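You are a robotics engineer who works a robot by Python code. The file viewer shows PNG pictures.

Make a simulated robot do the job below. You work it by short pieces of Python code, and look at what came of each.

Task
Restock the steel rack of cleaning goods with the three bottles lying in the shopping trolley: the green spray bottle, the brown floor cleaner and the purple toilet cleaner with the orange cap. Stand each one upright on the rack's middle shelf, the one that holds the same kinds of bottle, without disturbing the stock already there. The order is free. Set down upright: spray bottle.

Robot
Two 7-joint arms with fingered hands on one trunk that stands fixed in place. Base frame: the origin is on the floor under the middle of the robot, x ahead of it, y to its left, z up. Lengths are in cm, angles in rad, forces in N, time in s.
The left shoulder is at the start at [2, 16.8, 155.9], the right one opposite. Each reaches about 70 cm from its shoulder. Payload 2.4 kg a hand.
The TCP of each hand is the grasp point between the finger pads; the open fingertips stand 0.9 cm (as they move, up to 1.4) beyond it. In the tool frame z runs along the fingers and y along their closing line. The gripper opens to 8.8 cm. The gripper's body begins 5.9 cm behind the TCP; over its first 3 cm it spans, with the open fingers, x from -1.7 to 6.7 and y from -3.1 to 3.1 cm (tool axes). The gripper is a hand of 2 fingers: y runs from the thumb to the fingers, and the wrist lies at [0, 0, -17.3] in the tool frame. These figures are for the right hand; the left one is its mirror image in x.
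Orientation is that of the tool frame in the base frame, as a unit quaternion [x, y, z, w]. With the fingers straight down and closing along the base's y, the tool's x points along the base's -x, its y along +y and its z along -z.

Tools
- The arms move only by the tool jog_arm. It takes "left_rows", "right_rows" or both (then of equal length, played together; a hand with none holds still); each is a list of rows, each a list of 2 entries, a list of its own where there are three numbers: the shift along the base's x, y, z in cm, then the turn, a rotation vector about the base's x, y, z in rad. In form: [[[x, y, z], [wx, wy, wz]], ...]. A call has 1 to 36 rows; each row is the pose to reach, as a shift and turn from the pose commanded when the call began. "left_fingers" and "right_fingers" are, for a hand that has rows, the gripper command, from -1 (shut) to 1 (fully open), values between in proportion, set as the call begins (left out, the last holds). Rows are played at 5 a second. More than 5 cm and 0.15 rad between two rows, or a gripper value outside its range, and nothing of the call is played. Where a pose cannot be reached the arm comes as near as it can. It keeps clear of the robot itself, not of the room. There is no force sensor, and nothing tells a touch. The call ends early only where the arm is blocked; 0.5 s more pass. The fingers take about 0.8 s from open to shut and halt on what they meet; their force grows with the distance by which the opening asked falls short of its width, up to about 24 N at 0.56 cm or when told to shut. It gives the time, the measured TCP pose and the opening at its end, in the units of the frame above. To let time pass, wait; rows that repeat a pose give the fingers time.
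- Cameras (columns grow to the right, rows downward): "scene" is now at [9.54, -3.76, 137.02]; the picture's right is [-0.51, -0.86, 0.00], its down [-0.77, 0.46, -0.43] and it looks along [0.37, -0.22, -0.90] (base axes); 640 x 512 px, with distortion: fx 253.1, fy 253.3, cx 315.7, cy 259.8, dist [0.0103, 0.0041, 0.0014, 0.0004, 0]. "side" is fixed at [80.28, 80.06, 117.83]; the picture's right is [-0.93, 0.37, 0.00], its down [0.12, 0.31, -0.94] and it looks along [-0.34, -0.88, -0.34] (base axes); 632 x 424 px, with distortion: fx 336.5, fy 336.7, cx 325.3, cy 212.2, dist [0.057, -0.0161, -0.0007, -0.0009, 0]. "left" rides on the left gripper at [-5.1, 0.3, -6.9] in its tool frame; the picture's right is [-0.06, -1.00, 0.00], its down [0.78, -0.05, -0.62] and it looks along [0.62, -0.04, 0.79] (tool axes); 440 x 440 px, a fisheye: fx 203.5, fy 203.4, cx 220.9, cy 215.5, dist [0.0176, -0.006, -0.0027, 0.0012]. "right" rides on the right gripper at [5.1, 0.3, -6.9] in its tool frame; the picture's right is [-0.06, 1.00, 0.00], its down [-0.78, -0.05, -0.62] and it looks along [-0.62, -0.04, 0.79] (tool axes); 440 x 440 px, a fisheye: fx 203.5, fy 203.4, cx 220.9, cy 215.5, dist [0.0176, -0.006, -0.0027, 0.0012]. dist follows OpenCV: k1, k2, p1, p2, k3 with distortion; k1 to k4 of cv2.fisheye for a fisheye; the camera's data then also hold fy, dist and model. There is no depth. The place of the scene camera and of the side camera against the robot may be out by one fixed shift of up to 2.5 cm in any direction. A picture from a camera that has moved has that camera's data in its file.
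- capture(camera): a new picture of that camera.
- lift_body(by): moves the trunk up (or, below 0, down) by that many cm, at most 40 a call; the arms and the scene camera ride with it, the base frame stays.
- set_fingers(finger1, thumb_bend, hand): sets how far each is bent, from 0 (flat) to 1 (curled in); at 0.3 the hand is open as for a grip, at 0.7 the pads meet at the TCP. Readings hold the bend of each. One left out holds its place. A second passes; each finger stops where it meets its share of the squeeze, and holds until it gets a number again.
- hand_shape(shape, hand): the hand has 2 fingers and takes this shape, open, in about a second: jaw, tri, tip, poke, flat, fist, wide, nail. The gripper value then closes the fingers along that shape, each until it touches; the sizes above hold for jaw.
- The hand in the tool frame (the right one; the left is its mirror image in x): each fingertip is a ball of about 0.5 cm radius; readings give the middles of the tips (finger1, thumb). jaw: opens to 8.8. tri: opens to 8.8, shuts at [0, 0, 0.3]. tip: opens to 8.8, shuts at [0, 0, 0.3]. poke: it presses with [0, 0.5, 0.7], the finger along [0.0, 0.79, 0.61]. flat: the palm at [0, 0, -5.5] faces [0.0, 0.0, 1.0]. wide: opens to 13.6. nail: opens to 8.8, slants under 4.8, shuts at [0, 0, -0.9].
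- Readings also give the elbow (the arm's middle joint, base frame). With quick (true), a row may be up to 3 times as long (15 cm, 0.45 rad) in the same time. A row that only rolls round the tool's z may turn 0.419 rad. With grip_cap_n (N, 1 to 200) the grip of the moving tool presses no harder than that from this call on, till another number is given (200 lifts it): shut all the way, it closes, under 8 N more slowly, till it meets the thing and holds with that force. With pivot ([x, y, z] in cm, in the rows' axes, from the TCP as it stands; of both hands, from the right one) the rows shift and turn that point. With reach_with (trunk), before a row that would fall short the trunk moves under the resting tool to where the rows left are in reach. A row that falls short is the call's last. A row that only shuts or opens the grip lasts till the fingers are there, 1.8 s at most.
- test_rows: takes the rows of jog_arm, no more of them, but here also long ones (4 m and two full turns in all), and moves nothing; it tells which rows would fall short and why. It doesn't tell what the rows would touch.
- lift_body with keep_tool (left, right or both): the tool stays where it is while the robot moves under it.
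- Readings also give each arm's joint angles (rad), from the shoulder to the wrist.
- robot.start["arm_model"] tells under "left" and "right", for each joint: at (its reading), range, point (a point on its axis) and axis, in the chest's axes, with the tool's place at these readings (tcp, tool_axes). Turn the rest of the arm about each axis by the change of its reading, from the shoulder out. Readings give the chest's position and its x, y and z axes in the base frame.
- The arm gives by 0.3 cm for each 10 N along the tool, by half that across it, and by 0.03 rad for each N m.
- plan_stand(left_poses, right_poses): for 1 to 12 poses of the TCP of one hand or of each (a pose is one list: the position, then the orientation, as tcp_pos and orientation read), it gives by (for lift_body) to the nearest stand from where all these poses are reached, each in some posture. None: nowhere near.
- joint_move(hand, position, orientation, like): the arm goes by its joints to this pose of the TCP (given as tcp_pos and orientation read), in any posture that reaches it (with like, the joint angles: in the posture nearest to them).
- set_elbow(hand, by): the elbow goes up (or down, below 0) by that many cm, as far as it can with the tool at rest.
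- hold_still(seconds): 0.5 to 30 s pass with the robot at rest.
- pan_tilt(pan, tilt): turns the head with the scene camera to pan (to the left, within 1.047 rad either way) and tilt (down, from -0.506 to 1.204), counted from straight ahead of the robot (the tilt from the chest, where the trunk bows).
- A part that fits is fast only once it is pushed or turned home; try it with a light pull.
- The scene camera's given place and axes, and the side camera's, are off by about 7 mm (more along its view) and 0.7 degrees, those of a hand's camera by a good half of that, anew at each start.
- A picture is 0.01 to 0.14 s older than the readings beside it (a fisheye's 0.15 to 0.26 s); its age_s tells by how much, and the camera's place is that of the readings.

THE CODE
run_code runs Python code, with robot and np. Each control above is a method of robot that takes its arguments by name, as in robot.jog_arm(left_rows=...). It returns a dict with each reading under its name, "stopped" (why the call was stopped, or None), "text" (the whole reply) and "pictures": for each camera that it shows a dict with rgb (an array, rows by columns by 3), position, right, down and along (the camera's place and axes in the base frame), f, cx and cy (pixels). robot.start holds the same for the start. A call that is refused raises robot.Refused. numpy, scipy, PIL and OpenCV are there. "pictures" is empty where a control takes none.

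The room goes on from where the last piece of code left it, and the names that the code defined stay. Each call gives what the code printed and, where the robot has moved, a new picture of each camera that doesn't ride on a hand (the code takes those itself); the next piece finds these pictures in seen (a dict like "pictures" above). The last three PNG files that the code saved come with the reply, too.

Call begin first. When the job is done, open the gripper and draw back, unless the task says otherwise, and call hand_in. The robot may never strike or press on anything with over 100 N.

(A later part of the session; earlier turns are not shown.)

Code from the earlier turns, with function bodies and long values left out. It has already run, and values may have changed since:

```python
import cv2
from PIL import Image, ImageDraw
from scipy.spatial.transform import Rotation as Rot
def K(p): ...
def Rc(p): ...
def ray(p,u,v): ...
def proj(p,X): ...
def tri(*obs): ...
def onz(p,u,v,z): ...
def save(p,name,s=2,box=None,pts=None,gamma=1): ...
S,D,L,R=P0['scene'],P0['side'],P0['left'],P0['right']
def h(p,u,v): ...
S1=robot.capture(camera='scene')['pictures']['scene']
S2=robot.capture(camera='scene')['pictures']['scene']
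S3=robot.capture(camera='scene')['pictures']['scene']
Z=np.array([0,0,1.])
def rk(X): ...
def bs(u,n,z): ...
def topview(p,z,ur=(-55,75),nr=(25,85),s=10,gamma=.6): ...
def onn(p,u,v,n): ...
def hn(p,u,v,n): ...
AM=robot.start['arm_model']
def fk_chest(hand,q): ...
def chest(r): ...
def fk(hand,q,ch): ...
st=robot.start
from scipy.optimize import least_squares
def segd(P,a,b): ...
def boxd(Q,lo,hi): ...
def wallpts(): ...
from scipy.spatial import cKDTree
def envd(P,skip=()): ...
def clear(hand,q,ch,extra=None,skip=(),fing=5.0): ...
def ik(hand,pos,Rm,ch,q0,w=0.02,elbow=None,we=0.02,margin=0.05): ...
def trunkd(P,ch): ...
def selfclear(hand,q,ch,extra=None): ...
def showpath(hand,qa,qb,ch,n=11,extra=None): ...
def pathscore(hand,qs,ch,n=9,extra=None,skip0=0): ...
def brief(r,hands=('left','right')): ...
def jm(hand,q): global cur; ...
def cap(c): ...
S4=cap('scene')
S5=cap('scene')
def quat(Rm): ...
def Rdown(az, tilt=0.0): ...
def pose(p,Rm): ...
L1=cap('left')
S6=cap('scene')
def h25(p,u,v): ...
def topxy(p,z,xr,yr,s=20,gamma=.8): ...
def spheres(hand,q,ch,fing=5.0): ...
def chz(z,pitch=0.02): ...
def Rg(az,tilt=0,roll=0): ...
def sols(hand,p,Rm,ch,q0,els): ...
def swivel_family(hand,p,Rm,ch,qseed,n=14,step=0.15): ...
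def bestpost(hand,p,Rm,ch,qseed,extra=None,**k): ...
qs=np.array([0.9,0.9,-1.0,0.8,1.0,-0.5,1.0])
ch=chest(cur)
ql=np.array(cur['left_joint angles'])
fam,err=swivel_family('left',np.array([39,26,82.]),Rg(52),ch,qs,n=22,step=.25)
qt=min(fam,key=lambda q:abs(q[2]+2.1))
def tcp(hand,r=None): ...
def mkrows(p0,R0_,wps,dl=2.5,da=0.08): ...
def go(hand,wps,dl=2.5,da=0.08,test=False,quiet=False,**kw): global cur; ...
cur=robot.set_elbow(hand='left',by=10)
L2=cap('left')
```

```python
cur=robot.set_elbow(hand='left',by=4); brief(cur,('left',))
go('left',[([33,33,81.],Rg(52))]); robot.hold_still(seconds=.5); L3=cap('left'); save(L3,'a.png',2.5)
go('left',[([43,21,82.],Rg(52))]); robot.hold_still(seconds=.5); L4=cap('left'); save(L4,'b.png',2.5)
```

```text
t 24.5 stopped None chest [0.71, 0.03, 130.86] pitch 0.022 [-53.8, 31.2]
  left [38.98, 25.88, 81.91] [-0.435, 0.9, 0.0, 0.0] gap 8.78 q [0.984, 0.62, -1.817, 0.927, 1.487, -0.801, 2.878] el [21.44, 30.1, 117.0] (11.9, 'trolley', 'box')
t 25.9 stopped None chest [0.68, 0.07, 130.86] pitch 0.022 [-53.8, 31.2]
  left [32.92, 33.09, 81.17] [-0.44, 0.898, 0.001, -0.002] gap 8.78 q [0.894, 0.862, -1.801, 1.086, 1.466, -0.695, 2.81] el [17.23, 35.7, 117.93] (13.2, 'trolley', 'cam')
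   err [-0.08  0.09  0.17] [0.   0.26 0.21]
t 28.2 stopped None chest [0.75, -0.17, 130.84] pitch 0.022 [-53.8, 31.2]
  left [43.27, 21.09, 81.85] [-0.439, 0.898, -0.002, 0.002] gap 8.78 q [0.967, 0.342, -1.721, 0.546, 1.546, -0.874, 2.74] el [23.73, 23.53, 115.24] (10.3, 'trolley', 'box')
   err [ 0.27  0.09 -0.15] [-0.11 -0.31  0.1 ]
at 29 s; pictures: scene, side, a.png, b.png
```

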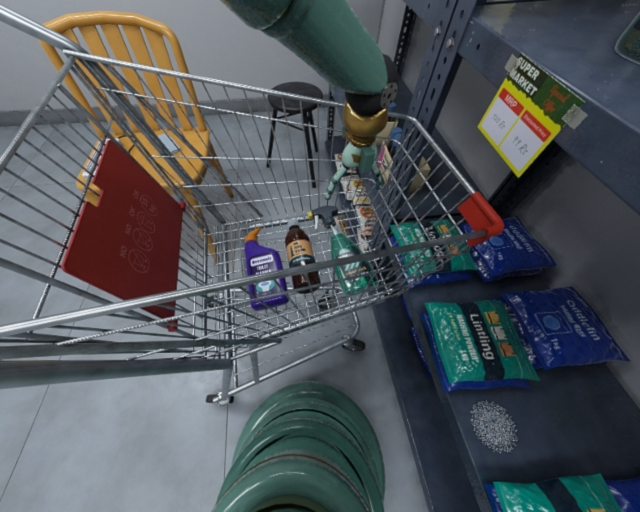

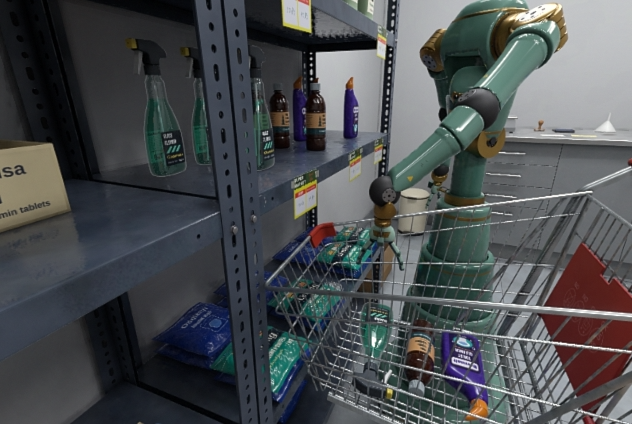

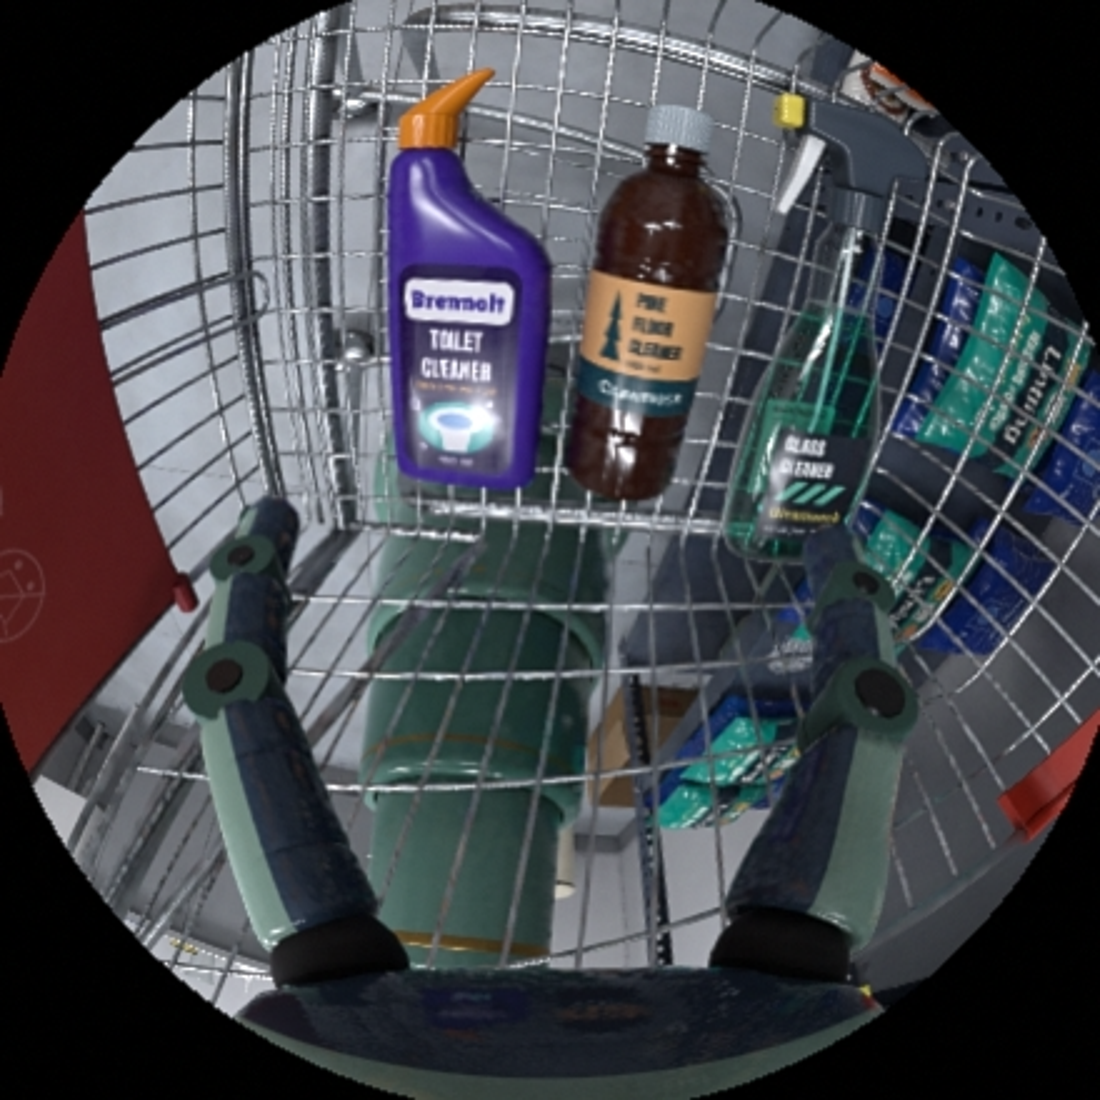

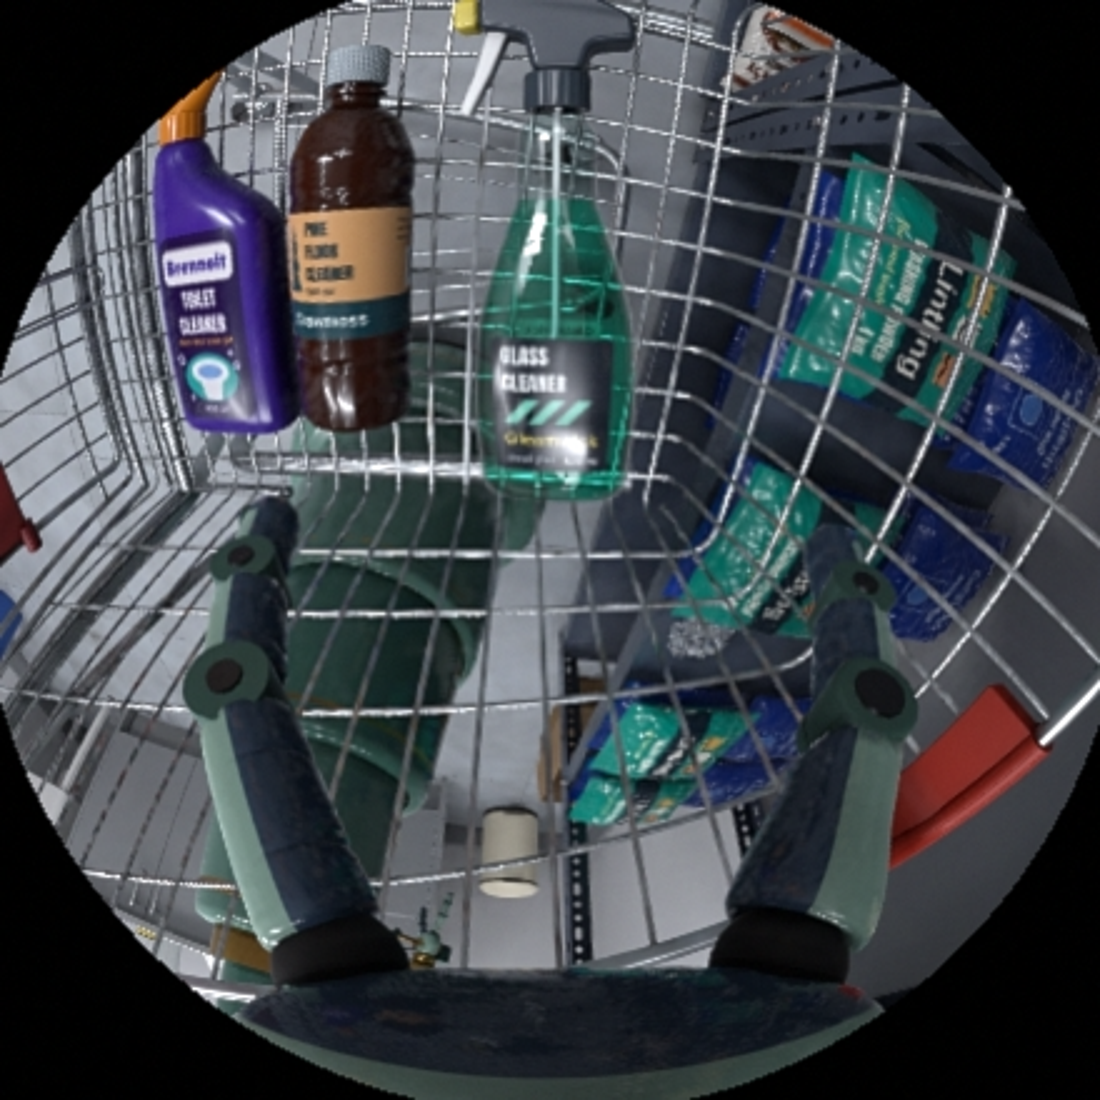

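```python
F={}
F['ptip']=tri(h25(L2,320,59),h25(L3,492,71),h25(L1,362,293))
F['pcap']=tri(h25(L2,272,123),h25(L3,429,132),h25(L4,182,126))
F['plogo']=tri(h25(L2,304,385),h25(L3,454,420),h25(L4,210,372),h25(L1,540,448))
F['pword']=tri(h25(L2,294,271),h25(L3,458,303),h25(L4,197,264))
F['nozzle']=tri(h25(L2,601,39),h25(L3,790,110),h25(L4,467,16),h25(L1,475,143))
F['trig']=tri(h25(L2,598,140),h25(L3,783,211),h25(L4,466,113),h25(L1,538,188))
F['scollar']=tri(h25(L2,690,128),h25(L3,860,210),h25(L4,557,88),h25(L1,568,131))
F['slogo']=tri(h25(L2,668,441),h25(L3,809,493),h25(L4,548,413),h25(L1,745,290))
F['sG']=tri(h25(L2,632,384),h25(L3,790,443),h25(L4,504,354))
F['bcap']=tri(h25(L2,486,77),h25(L3,679,128),h25(L4,358,66),h25(L1,453,218))
F['bPINE']=tri(h25(L2,449,246),h25(L3,651,301),h25(L4,316,229))
F['bCrown']=tri(h25(L2,456,342),h25(L3,640,394),h25(L4,332,321))
for k,v in F.items(): print(k,v)
def planeview(p,o,ex,ey,xr,yr,s=25,gamma=.85,g=2):
    # ex: picture right, ey: picture up
    xs=np.arange(xr[0],xr[1],1/s); ys=np.arange(yr[1],yr[0],-1/s); xx,yy=np.meshgrid(xs,ys)
    X=np.array(o)+xx[...,None]*np.array(ex)+yy[...,None]*np.array(ey)
    q=np.nan_to_num(proj(p,X.reshape(-1,3)),nan=-10).reshape(xx.shape+(2,)).astype(np.float32)
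    a=cv2.remap(p['rgb'],q[...,0],q[...,1],cv2.INTER_CUBIC); a=(255*(a/255.)**gamma).astype(np.uint8)
    im=Image.fromarray(a).convert('RGBA'); ov=Image.new('RGBA',im.size,(0,0,0,0)); d=ImageDraw.Draw(ov)
    for x in range(int(np.ceil(xr[0]/g))*g,int(xr[1])+1,g):
        X_=(x-xr[0])*s; d.line([X_,0,X_,im.height],fill=(255,0,0,200) if x==0 else (255,255,0,80)); d.text((X_+2,2),str(x),fill=(255,60,60,255))
    for y in range(int(np.ceil(yr[0]/g))*g,int(yr[1])+1,g):
        Y_=(yr[1]-y)*s; d.line([0,Y_,im.width,Y_],fill=(255,0,0,200) if y==0 else (255,255,0,80)); d.text((2,Y_+2),str(y),fill=(255,60,60,255))
    return Image.alpha_composite(im,ov).convert('RGB')
def hcat(ims):
    o=Image.new('RGB',(sum(i.width+4 for i in ims),max(i.height for i in ims))); x=0
    for i in ims: o.paste(i,(x,0)); x+=i.width+4
    return o
def axv(az,el=0): az=np.radians(az); el=np.radians(el); return np.array([np.cos(az)*np.cos(el),np.sin(az)*np.cos(el),np.sin(el)])
a=axv(55); rt=np.cross(a,Z)
hcat([planeview(p,[37,11,60.6],rt,a,(-8,8),(-4,32)) for p in (L4,L2,L3)]).save('a.png')
a=axv(50); rt=np.cross(a,Z)
hcat([planeview(p,[29,21.3,60.3],rt,a,(-14,6),(-4,28),s=22) for p in (L4,L2,L3)]).save('b.png')
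```

```text
ptip (array([37.49, 44.49, 61.41]), [0.14, 0.1, 0.05])
pcap (array([33.15, 44.04, 60.55]), [0.14, 0.14, 0.11])
plogo (array([24.88, 30.59, 62.68]), [0.3, 0.12, 0.13, 0.52])
pword (array([29.26, 35.81, 62.69]), [0.18, 0.16, 0.12])
nozzle (array([48.6 , 35.78, 62.32]), [0.17, 0.07, 0.06, 0.05])
trig (array([45.43, 31.33, 62.6 ]), [0.17, 0.06, 0.1, 0.07])
scollar (array([49.54, 29.71, 62.88]), [0.13, 0.07, 0.07, 0.16])
slogo (array([40.03, 16.58, 64.79]), [0.03, 0.03, 0.06, 0.06])
sG (array([40.07, 20.44, 64.75]), [0.06, 0.05, 0.05])
bcap (array([43.05, 37.24, 62.03]), [0.16, 0.1, 0.01, 0.08])
bPINE (array([37.  , 31.1 , 65.06]), [0.1, 0.05, 0.06])
bCrown (array([34.21, 27.18, 64.55]), [0.13, 0.06, 0.09])
at 29 s; pictures: a.png, b.png
```

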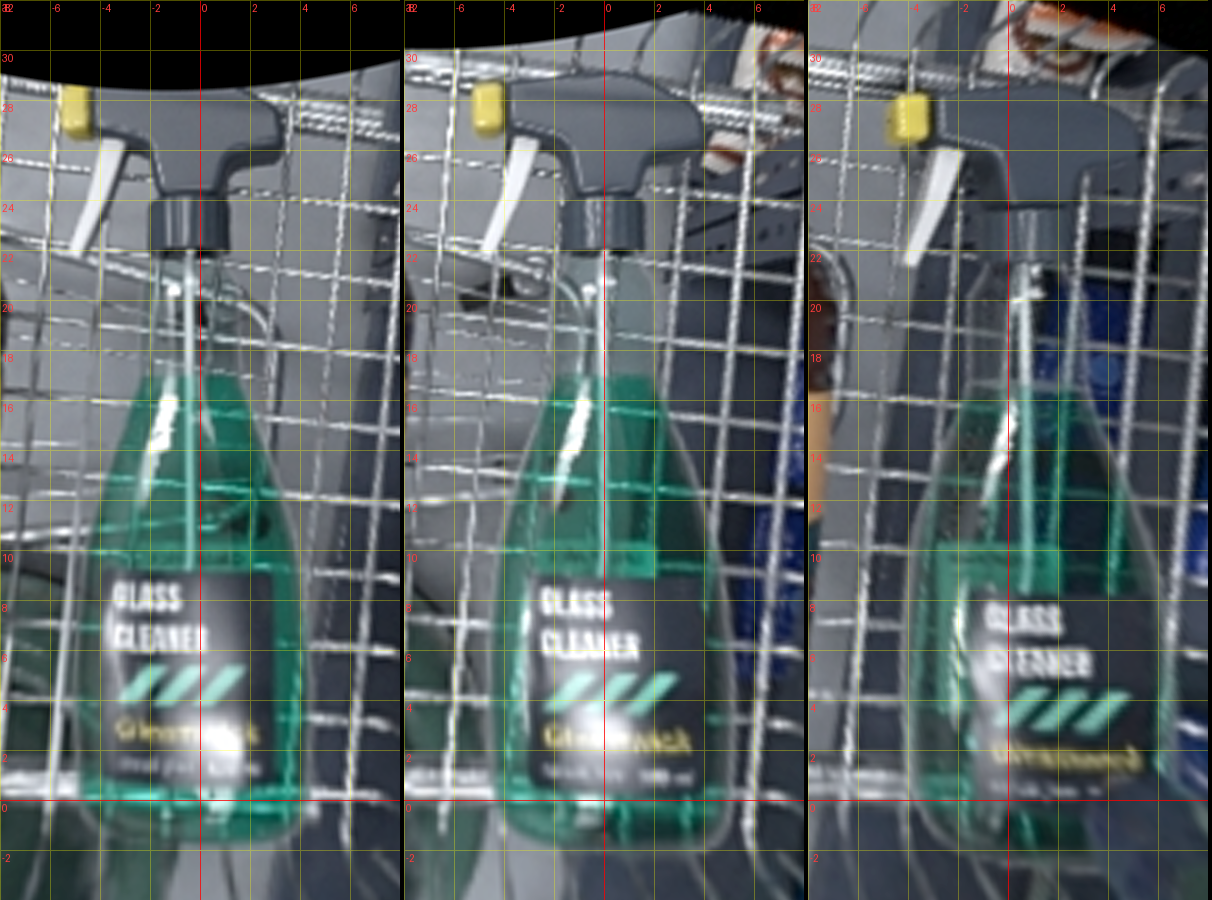

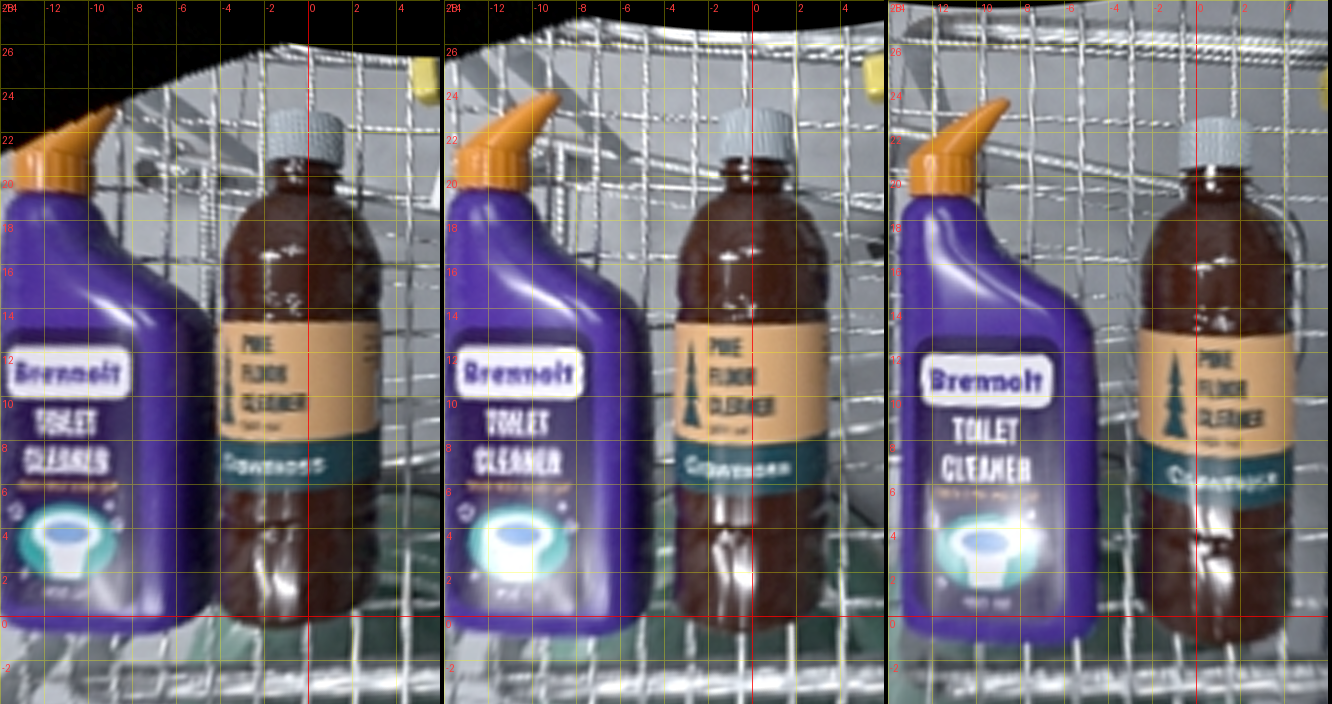

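```python
def tips(hand,r):
    p,Rm=tcp(hand,r); return np.array(r[hand+'_fingertips'])@Rm.T+p
def crop(p,X,half=22,s=8,gamma=.7):
    q=proj(p,X); c=np.round(np.nanmean(q,0)).astype(int); box=(c[0]-half,c[1]-half,c[0]+half,c[1]+half)
    a=(255*(p['rgb']/255.)**gamma).astype(np.uint8); im=Image.fromarray(a).crop(box).resize((2*half*s,2*half*s),Image.BICUBIC); d=ImageDraw.Draw(im)
    for u,v in q:
        x=(u-box[0]+.5)*s;y=(v-box[1]+.5)*s; d.ellipse([x-2,y-2,x+2,y+2],fill='red')
    for k in range(box[0]//10*10+10,box[2],10): x=(k-box[0]+.5)*s; d.line([x,0,x,6],fill='yellow'); d.text((x+2,4),str(k),fill='yellow')
    for k in range(box[1]//10*10+10,box[3],10): y=(k-box[1]+.5)*s; d.line([0,y,6,y],fill='yellow'); d.text((8,y-5),str(k),fill='yellow')
    print(q.ravel())
    return im
S7,D7=seen['scene'],seen['side']; r7=cur
hcat([crop(D,tips('left',st),28,7),crop(D,tips('right',st),28,7),crop(D7,tips('left',r7),28,7)]).save('a.png')
hcat([crop(S2,tips('left',st),40,5),crop(S3,tips('right',st),50,4),crop(S7,tips('left',r7),28,7)]).save('b.png')
hcat([crop(S3,tips('left',st),50,4),crop(S,tips('right',st),66,3),crop(L4,tips('left',r7),130,2)]).save('c.png')
```

```text
[461.38  90.89 422.13  91.13]
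[362.67  69.08 345.21  71.23]
[404.07 264.22 360.31 258.04]
[295.47 103.07 346.72 125.81]
[281.74 267.7  356.09 267.9 ]
[331.81 190.53 383.27 180.49]
[ 54.71 304.08 129.91 303.41]
[ 50.97  96.34 161.22  66.08]
[114.01 202.61 324.12 213.44]
at 29 s; pictures: a.png, b.png, c.png
```

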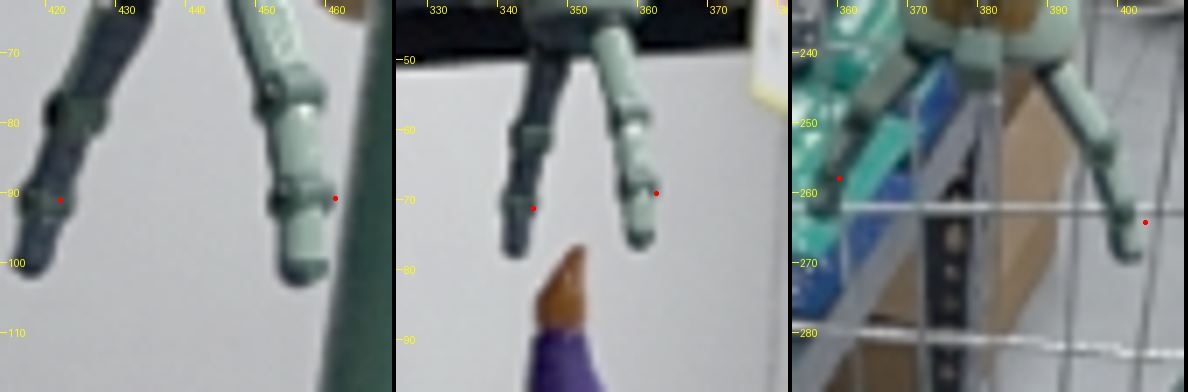

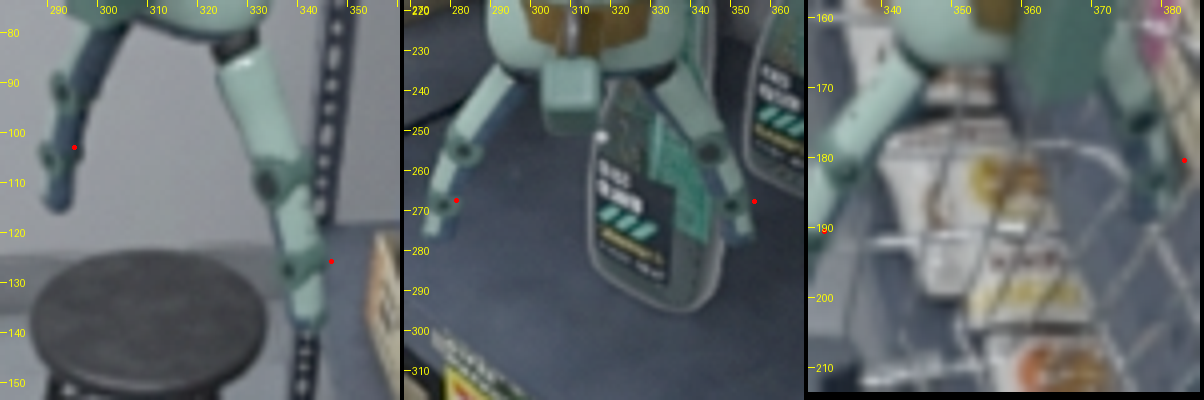

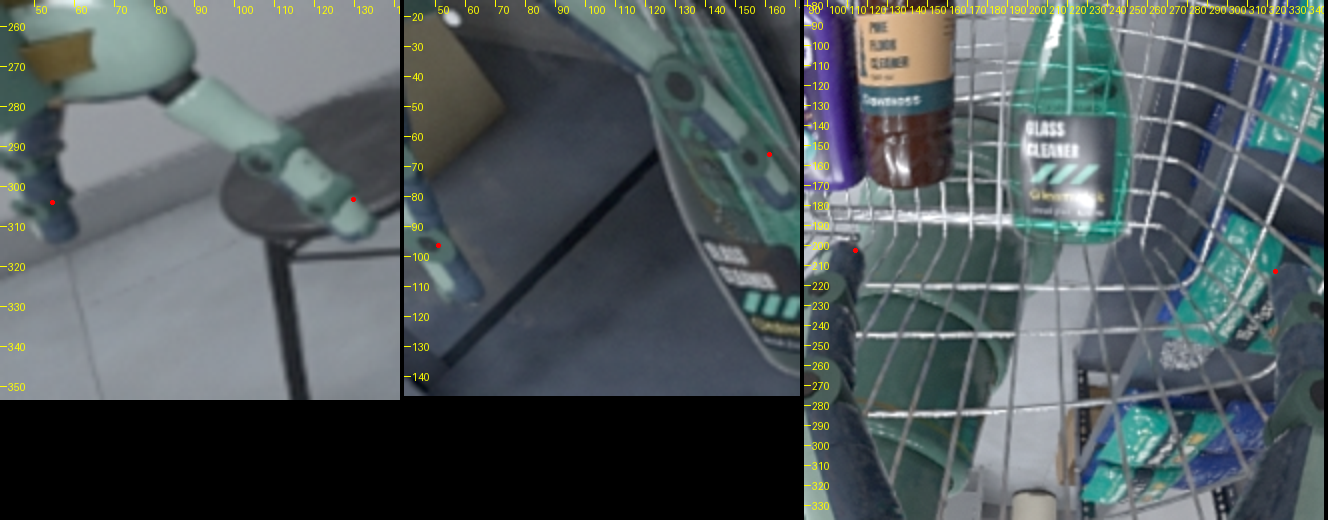

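```python
for p in (S,S1,S2,S3,S4,S5,S6,S7): p['cam']='scene'
for p in (D,D7): p['cam']='side'
for p in (L,L1,L2,L3,L4): p['cam']='left'
R['cam']='right'
known=[]
def addk(p,hand,r,uv):
    for X,w in zip(tips(hand,r),uv):
        if w: known.append((p,X,w))
addk(D,'left',st,[(456.7,100.3),(418,99.5)]); addk(D,'right',st,[(360,75.3),(342.6,76.5)]); addk(D7,'left',r7,[(401.5,268),(357.8,261.5)])
addk(S2,'left',st,[(292.3,113),(342.3,136.5)]); addk(S3,'right',st,[(276.3,274),(352.3,274.5)]); addk(S3,'left',st,[(56.5,310),(131,310)])
addk(S,'right',st,[(59,111.5),None]); addk(S7,'left',r7,[None,(378.5,187.5)])
feats={
'ptip':[h25(L2,320,59),h25(L3,492,71),h25(L1,362,293),h(L,343,207),h(S6,522,456),h(S2,560,541),h(R,696,177),h(S,217,775)],
'plogo':[h25(L2,304,385),h25(L3,454,420),h25(L4,210,372),h25(L1,540,448),h(L,435,290),h(S6,528,573),h(S2,571,639)],
'pword':[h25(L2,294,271),h25(L3,458,303),h25(L4,197,264),h25(L1,470,395),h(L,399,256),h(S6,522,522),h(S2,563,597),h(D,930,727)],
'nozzle':[h25(L2,601,39),h25(L3,790,110),h25(L4,467,16),h25(L1,475,143),h(L,405,132),h(S6,620,430),h(S2,638,522),h(D,778,787),h(S,258,664),h(R,648,236),h(S3,381,853)],
'trig':[h25(L2,598,140),h25(L3,783,211),h25(L4,466,113),h25(L1,538,188)],
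'slogo':[h25(L2,668,441),h25(L3,809,493),h25(L4,548,413),h25(L1,745,290),h(L,537,203),h(S2,704,617)],
'sG':[h25(L2,632,384),h25(L3,790,443),h25(L4,504,354)],
'bcap':[h25(L2,486,77),h25(L3,679,128),h25(L4,358,66),h25(L1,453,218),h(L,396,170),h(S6,587,444),h(D,833,775)],
'bPINE':[h25(L2,449,246),h25(L3,651,301),h25(L4,316,229)],
'rimFF':[h(S,213,436),h(S2,795,403),h(S3,482,638),h(D,533,573),h(R,612,405),h(S6,824,234)],
'rimNR':[h(S2,248,765),h(L,414,590),h(D,1178,386)],
'tag2ll':[h(S,640,484),h(S1,616,973),h(S3,846,912),h(S2,1034,833)],
'tag2lr':[h(S,757,508),h(S1,767,1008),h(D,722,345)],
'tag1lr':[h(S,411,432),h(S1,341,910),h(S3,631,712),h(S2,908,547),h(R,444,310),h(D,634,412),h(S6,1038,354),h(S4,263,601),h(S5,263,920)],
'tag1ll':[h(S6,957,254),h(S2,871,459),h(S3,560,655),h(D,589,437),h(S4,120,612)],
'stain':[h(S,851,380),h(S1,836,824),h(S3,1215,965),h(S5,753,760)],
'bolt':[h(S3,488,565),h(S1,50,822),h(D,507,437),h(S6,901,87)],
'browntop':[h(S,661,80),h(D,630,167),h(S1,618,598),h(S3,997,566),h(S4,412,219),h(S5,532,568)],
'purptop':[h(S1,1132,622),h(D,703,154),h(S4,932,145),h(S5,991,548)],
}
CAMS=['scene','side','left','right']
def corr(p,x=None):
    x=CAL if x is None else x; i=CAMS.index(p['cam']); v=x[3+6*i:9+6*i]; q=dict(p); R_=Rc(p)
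    q['position']=np.array(p['position'])+R_@v[:3]+(x[:3] if i<2 else 0); R2=R_@Rot.from_rotvec(v[3:]).as_matrix()
    q['right'],q['down'],q['along']=R2.T; return q
def runBA():
    names=list(feats); X0=np.array([tri(*feats[k])[0] for k in names])
    def res(x):
        cache={}
        def C(p):
            if id(p) not in cache: cache[id(p)]=corr(p,x)
            return cache[id(p)]
        e=[(proj(C(p),X)[0]-w)/0.8 for p,X,w in known]
        for j,k in enumerate(names):
            for p,u,v in feats[k]: e.append((proj(C(p),x[27+3*j:30+3*j])[0]-(u,v))/1.0)
        sg=np.r_[[1.5]*3,[.4,.4,.7,.008,.008,.008]*2,[.25,.25,.35,.005,.005,.005]*2]
        return np.r_[np.concatenate(e),x[:27]/sg]
    s=least_squares(res,np.r_[np.zeros(27),X0.ravel()],loss='soft_l1')
    print('rms',np.sqrt(np.mean(s.fun**2)),'shift',s.x[:3])
    for i,c in enumerate(CAMS): print(c,s.x[3+6*i:6+6*i],s.x[6+6*i:9+6*i]*57.3)
    out={k:s.x[27+3*j:30+3*j] for j,k in enumerate(names)}
    for k in names: print(k,out[k],rk(out[k]))
    print(s.fun[:2*len(known)])
    return s.x[:27],out
CAL,FP=runBA()
```

```text
rms 0.7796833276649356 shift [-0.13  0.08  1.31]
scene [ 0.63 -0.11 -0.17] [ 0.    0.15 -0.18]
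side [ 0.24 -0.15 -0.3 ] [-0.19  0.04  0.1 ]
left [-0.2  -0.15  0.55] [ 0.15  0.33 -0.07]
right [ 0.14 -0.06  0.1 ] [-0.09 -0.04  0.18]
ptip [37.14 44.78 59.94] [57.88 -5.91 59.94]
plogo [24.37 30.52 61.52] [38.77 -4.69 61.52]
pword [28.99 35.77 61.84] [45.75 -5.19 61.84]
nozzle [48.54 35.89 61.23] [59.77  8.43 61.23]
trig [45.28 31.3  62.08] [54.23  9.41 62.08]
slogo [39.92 16.49 64.19] [40.03 16.22 64.19]
sG [39.94 20.37 64.23] [42.76 13.47 64.23]
bcap [42.85 37.16 61.69] [56.61  3.53 61.69]
bPINE [36.83 31.01 64.52] [48.    3.7  64.52]
rimFF [69.72 22.74 83.35] [65.67 32.65 83.35]
rimNR [-4.89 31.28 96.27] [ 18.43 -25.74  96.27]
tag2ll [ 32.06 -19.31  90.26] [ 9.33 36.24 90.26]
tag2lr [ 22.98 -28.19  91.02] [-3.37 36.21 91.02]
tag1lr [51.01 -0.29 90.45] [36.18 35.96 90.45]
tag1ll [59.58  8.6  91.05] [48.52 35.63 91.05]
stain [ 26.81 -40.22  99.13] [-9.07 47.48 99.13]
bolt [70.91 20.55 96.86] [64.98 35.05 96.86]
browntop [ 41.69 -25.94 121.39] [ 11.55  47.72 121.39]
purptop [ 16.64 -51.5  124.16] [-24.22  48.4  124.16]
[-0.29 -0.32  0.46 -0.81  0.18 -0.11  0.56  0.16 -0.22  0.68  0.38  1.02  0.75 -0.14 -0.31 -0.7   2.04  2.11 -2.82  2.    0.35  0.34 -1.11 -0.3   0.65 -0.85
 -0.19 -0.59]
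at 29 s; pictures: none, as the robot has not moved
```

```python
def cap(c,raw=False):
    p=robot.capture(camera=c)['pictures'][c]; p['cam']=c
    return p if raw else corr(p)
cS,cS1,cS2,cS3,cS4,cS5,cS6,cD,cL,cL1,cL2,cL3,cL4,cR=[corr(p) for p in (S,S1,S2,S3,S4,S5,S6,D,L,L1,L2,L3,L4,R)]
print('red',tri(h(cS,455,470),h(cS2,888,603),h(cS3,648,775),h(cL,740,205),h(cD,660,450),h(cS6,995,455)))
print('far rear',tri(h(cS2,332,341),h(cL,68,382)))
print('handle',tri(h(cS2,20,795),h(cL,372,660)),tri(h(cS2,215,285),h(cL,20,468)))
print('upper lip top',hn(cS3,440,200,36.3),'bottom',hn(cS3,440,258,36.3),hn(cS5,640,441,36.3),'tag',hn(cS3,516,343,36),hn(cD,566,50,36),hn(cD,621,66,36),hn(cS5,1037,551,36),hn(cS4,981,84,36),hn(cS4,1247,77,36))
print('mid lip top',hn(cS,640,420,36.3),hn(cS5,400,868,36.3),hn(cS6,1200,150,36.3),hn(cD,600,352,36.3))
hcat([topview(p,100.2,ur=(-35,70),nr=(30,72),s=6) for p in (cS,cS5)]).save('b.png')
a=axv(55); rt=np.cross(a,Z)
hcat([planeview(p,[37,11,61.3],rt,a,(-8,8),(-4,32)) for p in (cL4,cL2,cL3)]).save('a.png')
a=axv(50); rt=np.cross(a,Z)
hcat([planeview(p,[29,21.3,61.2],rt,a,(-14,6),(-4,28),s=22) for p in (cL4,cL2,cL3)]).save('c.png')
```

```text
red (array([47.1 , -2.15, 84.32]), [1.01, 0.37, 0.5, 0.52, 1.18, 0.14])
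far rear (array([26.99, 70.  , 96.47]), [0.08, 0.08])
handle (array([-11.89,  36.3 , 103.92]), [0.57, 0.57]) (array([ 20.73,  76.6 , 104.38]), [0.13, 0.13])
upper lip top [ 61.22  36.3  141.36] bottom [ 63.4   36.3  136.46] [  2.52  36.3  136.67] tag [ 50.97  36.   130.75] [ 49.43  36.   130.89] [ 37.6   36.   131.07] [-17.18  36.   131.48] [-17.09  36.   131.33] [-29.09  36.   130.95]
mid lip top [  9.58  36.3  101.59] [22.02 36.3  98.92] [ 37.06  36.3  102.43] [ 43.94  36.3  100.27]
at 29 s; pictures: b.png, a.png, c.png
```

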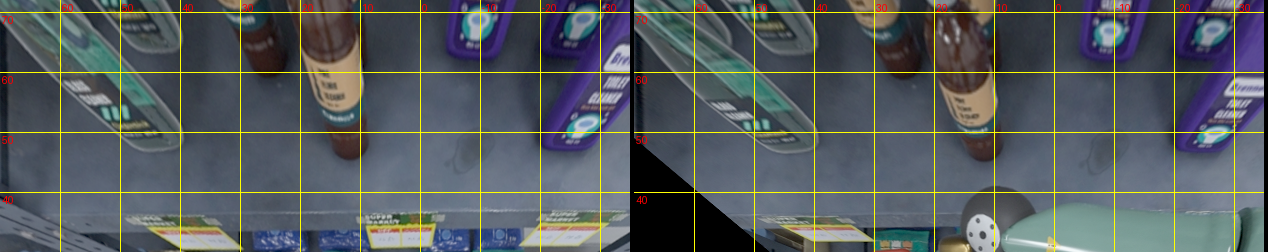

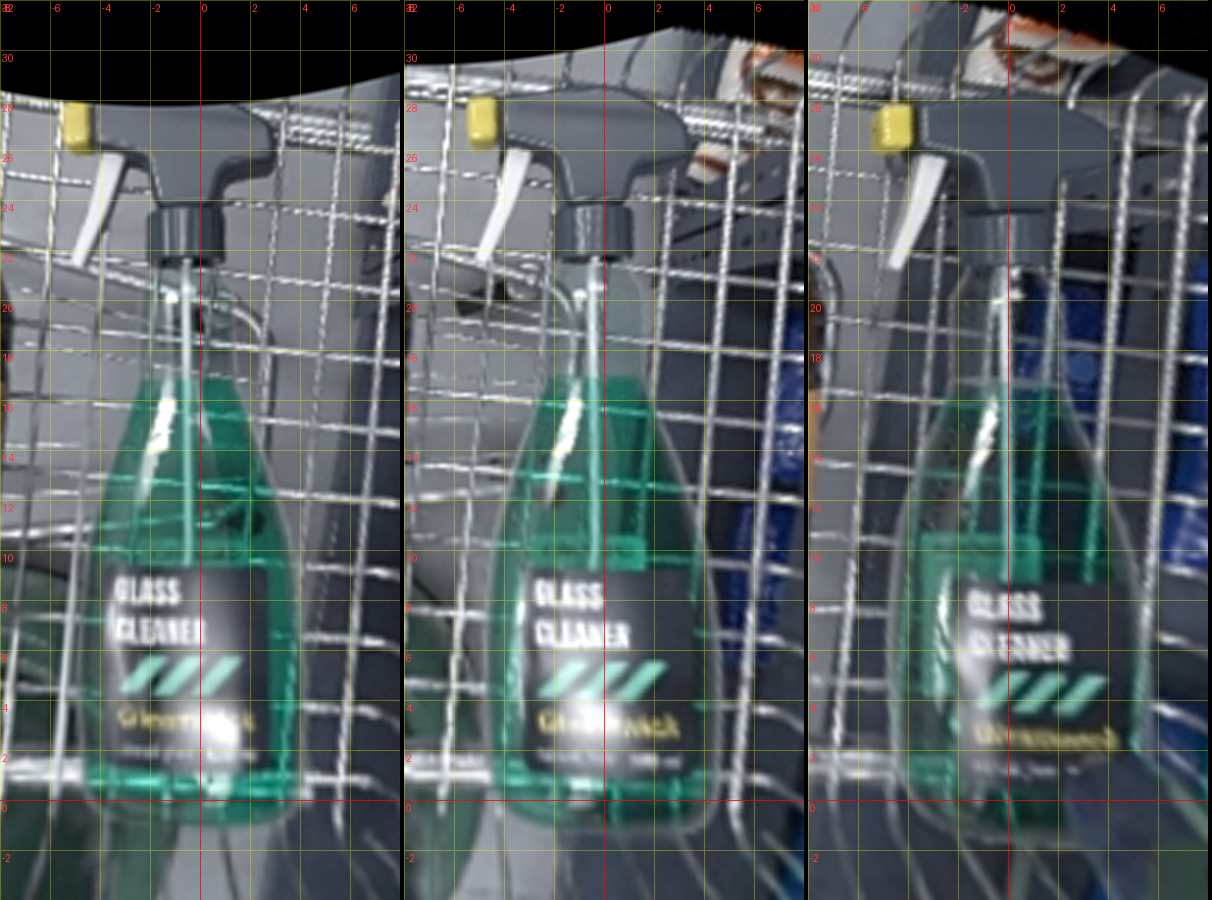

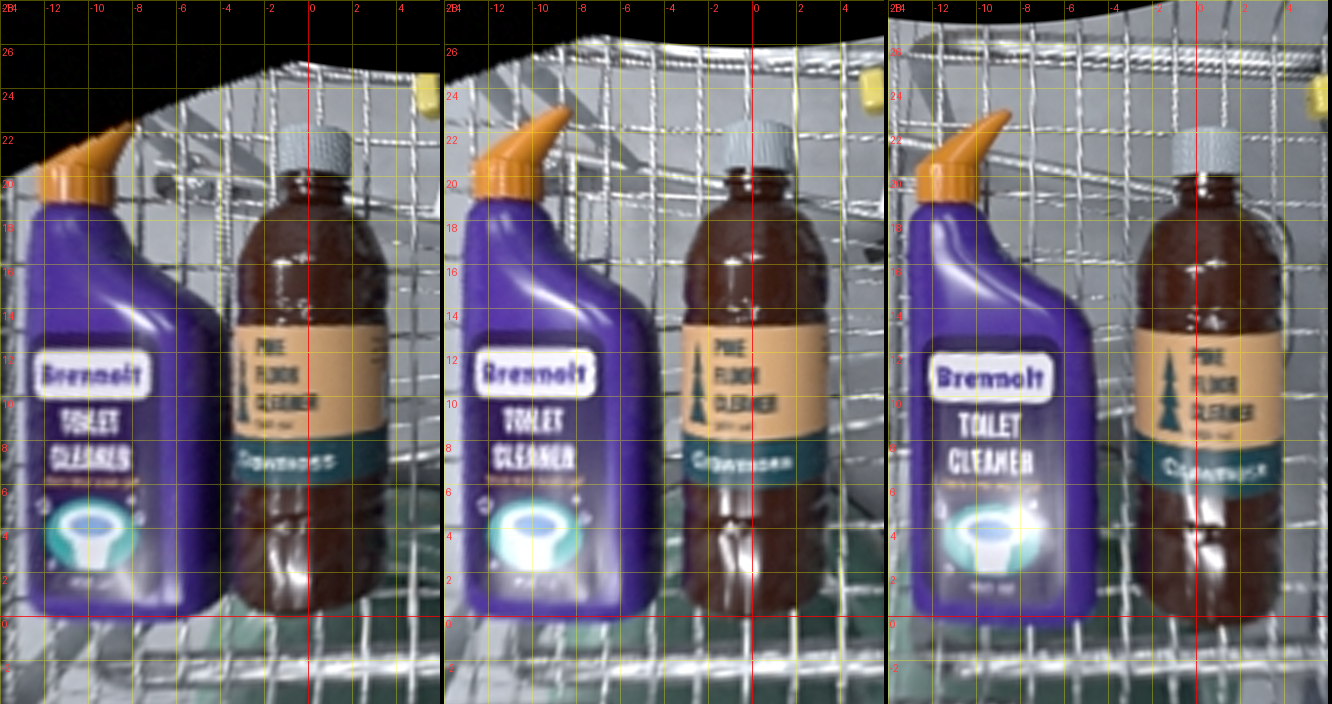

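```python
BOX={'mid':([-47,36.3,95.5],[190,80,100.4]),'upper':([-47,36,136.3],[190,80,141.5]),'bags':([-47,40,141],[64,80,175]),'low':([-47,36,45],[190,80,65]),
 'tagU1':([37.3,35.5,130.6],[51.3,36.4,141]),'tagU2':([-29.5,35.5,130.8],[-16.5,36.4,141]),'tagM':([-31,35.5,90],[49,36.4,100]),
 'postL':([63,35.3,0],[74,40.5,200]),'postR':([-48,35.3,0],[-41,40.5,200]),
 'spray1':([39.6,46.3,100],[49.5,52,128.7]),'spray2':([39.6,62,100],[64,68,128.7]),'brown1':([8.5,44.8,100],[15.2,51.5,121.5]),'brown2':([8.5,58.5,100],[29,65.5,121.5]),
 'purp1':([-28.8,46.3,100],[-19,51.3,124.2]),'purp2':([-28.8,61.2,100],[-4,66.5,124.2])}
RIM=np.array([[-4.9,31.3,96.6],[48.3,-3.4,83.5],[70.3,22.7,83.4],[27,70,96.6]])
FLO=np.array([[12.5,29,57.5],[43,6,58.8],[60.5,27.5,58.8],[33.5,54,57.5]])
TW=wallpts(); TT=cKDTree(TW)
rim=np.array([RIM[0]*(1-s)+RIM[1]*s for s in np.linspace(0,1,40)])
edges=np.array([FLO[i]*(1-s)+FLO[(i+1)%4]*s for i in range(4) for s in np.linspace(0,1,25)]+[FLO[i]*(1-s)+RIM[i]*s for i in range(4) for s in np.linspace(0,1,25)])
save(cL4,'a.png',2.5,pts=np.vstack([rim,edges])); save(cS6,'b.png',2,pts=np.vstack([rim,edges]))
a=axv(55); rt=np.cross(a,Z); PG=np.array([37,11,61.1])+9.8*a-0.5*rt; print(PG)
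for tilt,roll in [(0,0),(0,-8),(5,-8),(-5,-10)]:
    Rm=Rg(55,tilt,roll); print(tilt,roll)
    for z in (114,112,110,108):
        c=chz(z); fam,err=swivel_family('left',PG,Rm,c,qs,n=22,step=.25)
        o=[]
        for q in fam:
            if q[2]<-1.2:
                P,r,nm=spheres('left',q,c); d=(TT.query(P)[0]-.6-r)[:17].min(); o.append(f'{q[2]:.1f}/{q[6]:.2f}:{d:.1f}')
        print('  ',z,'q4 %.2f'%fam[0][3] if fam else err,o)
```

```text
[42.21 19.31 61.1 ]
0 0
   114 1.1340412921377314 []
   112 q4 0.21 ['-1.4/2.60:0.5']
   110 q4 0.65 ['-2.4/2.83:4.3', '-2.2/2.86:3.9', '-2.1/2.89:3.6', '-1.9/2.90:3.1', '-1.7/2.90:2.5', '-1.5/2.89:1.8', '-1.4/2.86:1.2']
   108 q4 0.82 ['-1.4/2.96:0.7', '-1.2/2.93:-0.1']
0 -8
   114 q4 0.21 ['-1.4/2.49:0.9', '-1.4/2.49:1.0', '-1.4/2.49:1.0']
   112 q4 0.65 ['-2.5/2.67:5.4', '-2.4/2.73:5.1', '-2.2/2.78:4.8', '-2.1/2.82:4.4', '-1.9/2.84:3.9', '-1.7/2.84:3.4', '-1.5/2.83:2.7', '-1.4/2.81:2.0']
   110 q4 0.84 ['-1.5/2.95:2.2', '-1.3/2.91:1.4']
   108 q4 0.98 []
5 -8
   114 q4 0.51 ['-2.5/2.80:3.9', '-2.3/2.84:3.8', '-2.1/2.87:3.7', '-2.0/2.88:3.4', '-1.8/2.89:3.0', '-1.6/2.87:2.5', '-1.4/2.85:2.0', '-1.2/2.82:1.4']
   112 q4 0.76 []
   110 q4 0.92 []
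   108 q4 1.05 []
-5 -10
   114 0.5340379530243682 []
   112 q4 0.54 ['-2.5/2.40:4.5', '-2.3/2.46:4.3', '-2.2/2.51:4.1', '-2.0/2.55:3.7', '-1.8/2.58:3.4', '-1.7/2.60:2.9', '-1.5/2.60:2.4', '-1.3/2.60:1.9']
   110 q4 0.77 ['-2.4/2.58:5.2', '-2.3/2.65:4.9', '-2.1/2.70:4.5', '-2.0/2.74:4.0', '-1.8/2.76:3.4', '-1.6/2.77:2.8', '-1.4/2.76:2.1', '-1.3/2.75:1.4']
   108 q4 0.92 ['-2.5/2.67:5.0', '-2.3/2.75:4.7', '-2.2/2.81:4.3', '-2.0/2.85:3.7', '-1.9/2.88:3.1', '-1.7/2.88:2.4', '-1.5/2.87:1.6', '-1.3/2.85:0.8']
at 29 s; pictures: a.png, b.png
```

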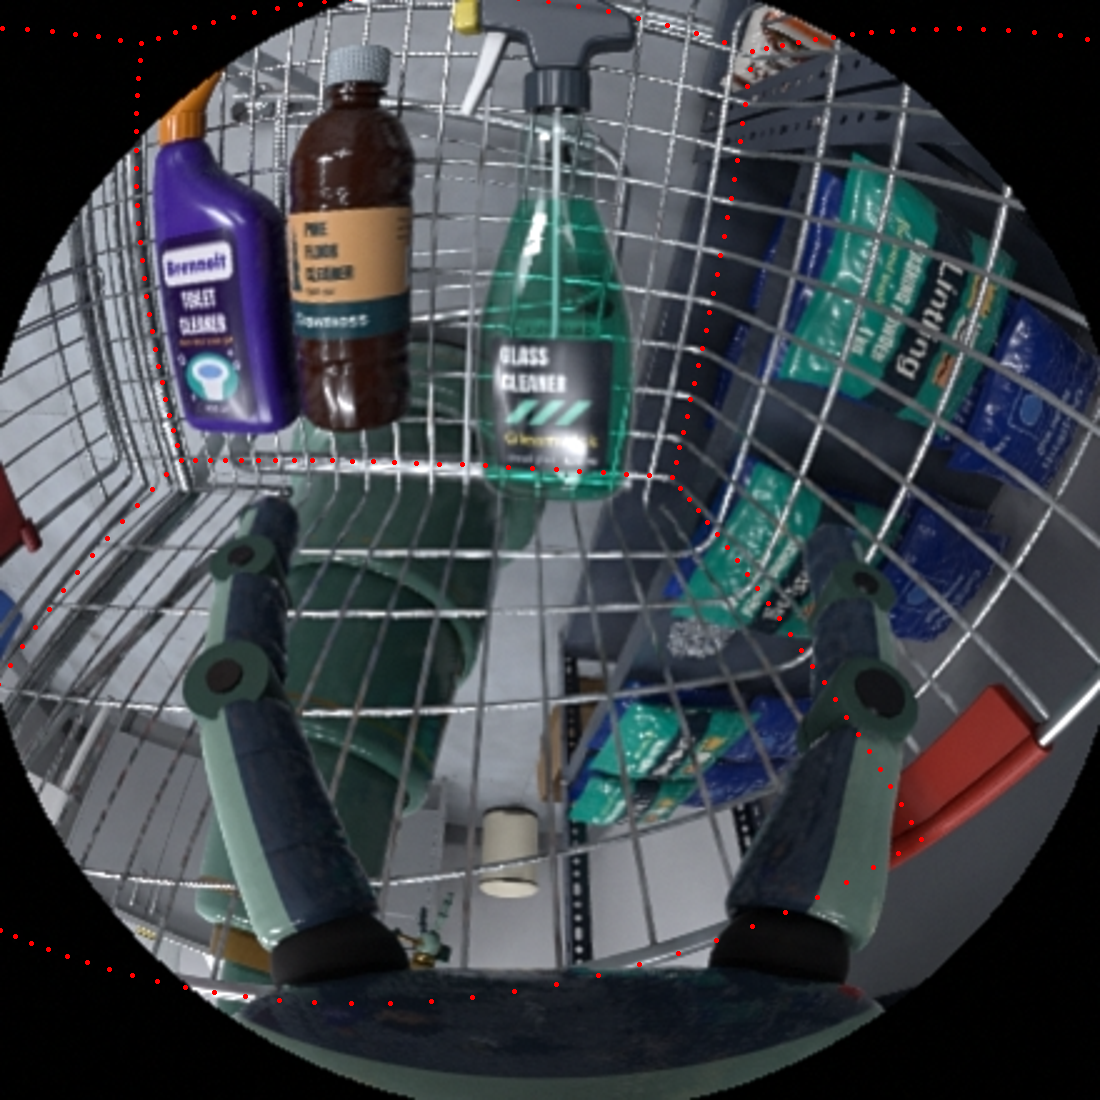

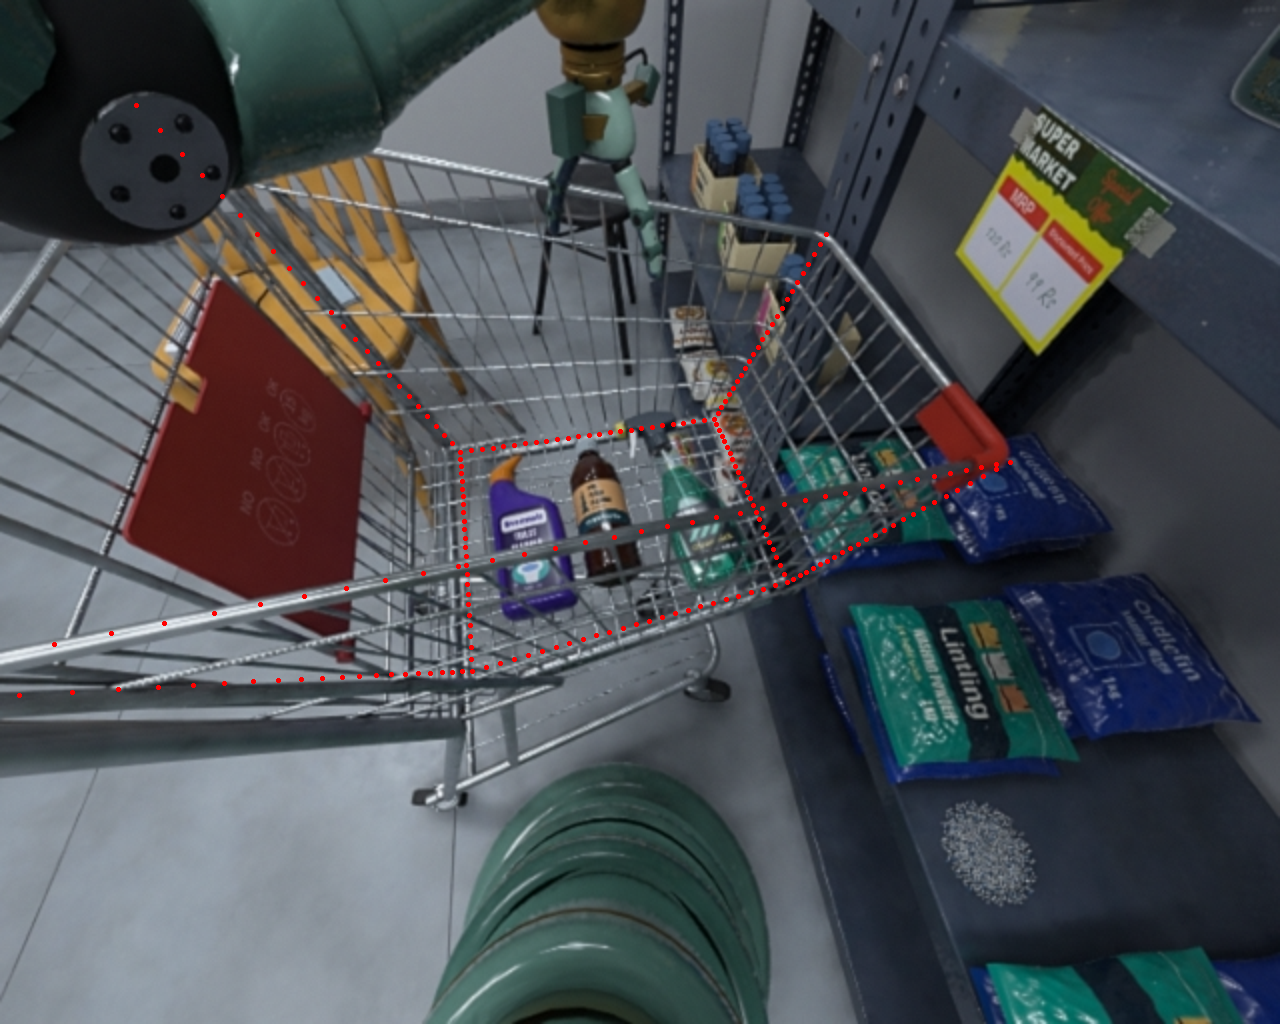

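```python
RG=Rg(55,-4,-8)
go('left',[(PG+[0,0,20],RG)])
cur=robot.set_elbow(hand='left',by=2.3); brief(cur,('left',))
cur=robot.hand_shape(shape='wide',hand='left'); print(cur['left_finger_gap'],cur['left_fingertips'],cur['left_bend'])
Z0=[[0,0,0],[0,0,0]]
def grip(hand,v,n=3,**kw):
    global cur
    cur=robot.jog_arm(**{hand+'_rows':[Z0]*n,hand+'_fingers':v},**kw); print('grip',v,cur[hand+'_finger_gap'],cur[hand+'_fingertips'],cur[hand+'_bend'],cur['stopped']); return cur
for v in (0.2,0.55): grip('left',v)
brief(cur,('left',))
L5=cap('left'); save(L5,'a.png',2.5)
```

```text
t 29.5 stopped None chest [0.73, -0.13, 130.84] pitch 0.022 [-53.8, 31.2]
  left [42.09, 19.26, 81.06] [-0.457, 0.886, -0.076, 0.002] gap 8.78 q [0.92, 0.449, -1.676, 0.742, 1.553, -0.745, 2.812] el [22.21, 26.15, 114.7] (8.6, 'trolley', 'box')
   err [-0.12 -0.05 -0.04] [ 0.24  0.02 -0.14]
t 30.5 stopped None chest [0.74, -0.14, 130.83] pitch 0.022 [-53.8, 31.2]
  left [42.13, 19.26, 81.07] [-0.457, 0.886, -0.076, 0.003] gap 8.78 q [1.075, 0.4, -2.147, 0.742, 1.997, -0.588, 2.758] el [23.83, 25.32, 116.9] (8.6, 'trolley', 'box')
13.58 [[0.05, 7.41, -1.29], [-0.01, -7.32, -1.38]] [0.0, 0.0]
grip 0.2 8.04 [[0.09, 4.5, 0.33], [-0.08, -4.64, 0.33]] [0.34, 0.34] None
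grip 0.55 10.4 [[0.02, 5.71, -0.24], [0.09, -5.79, -0.17]] [0.18, 0.16] None
t 35.0 stopped None chest [0.74, -0.14, 130.83] pitch 0.022 [-53.8, 31.2]
  left [42.09, 19.28, 81.05] [-0.457, 0.886, -0.075, 0.002] gap 10.4 q [1.073, 0.4, -2.143, 0.742, 1.995, -0.59, 2.758] el [24.35, 25.31, 116.96] (8.5, 'trolley', 'box')
at 35 s; pictures: scene, side, a.png
```

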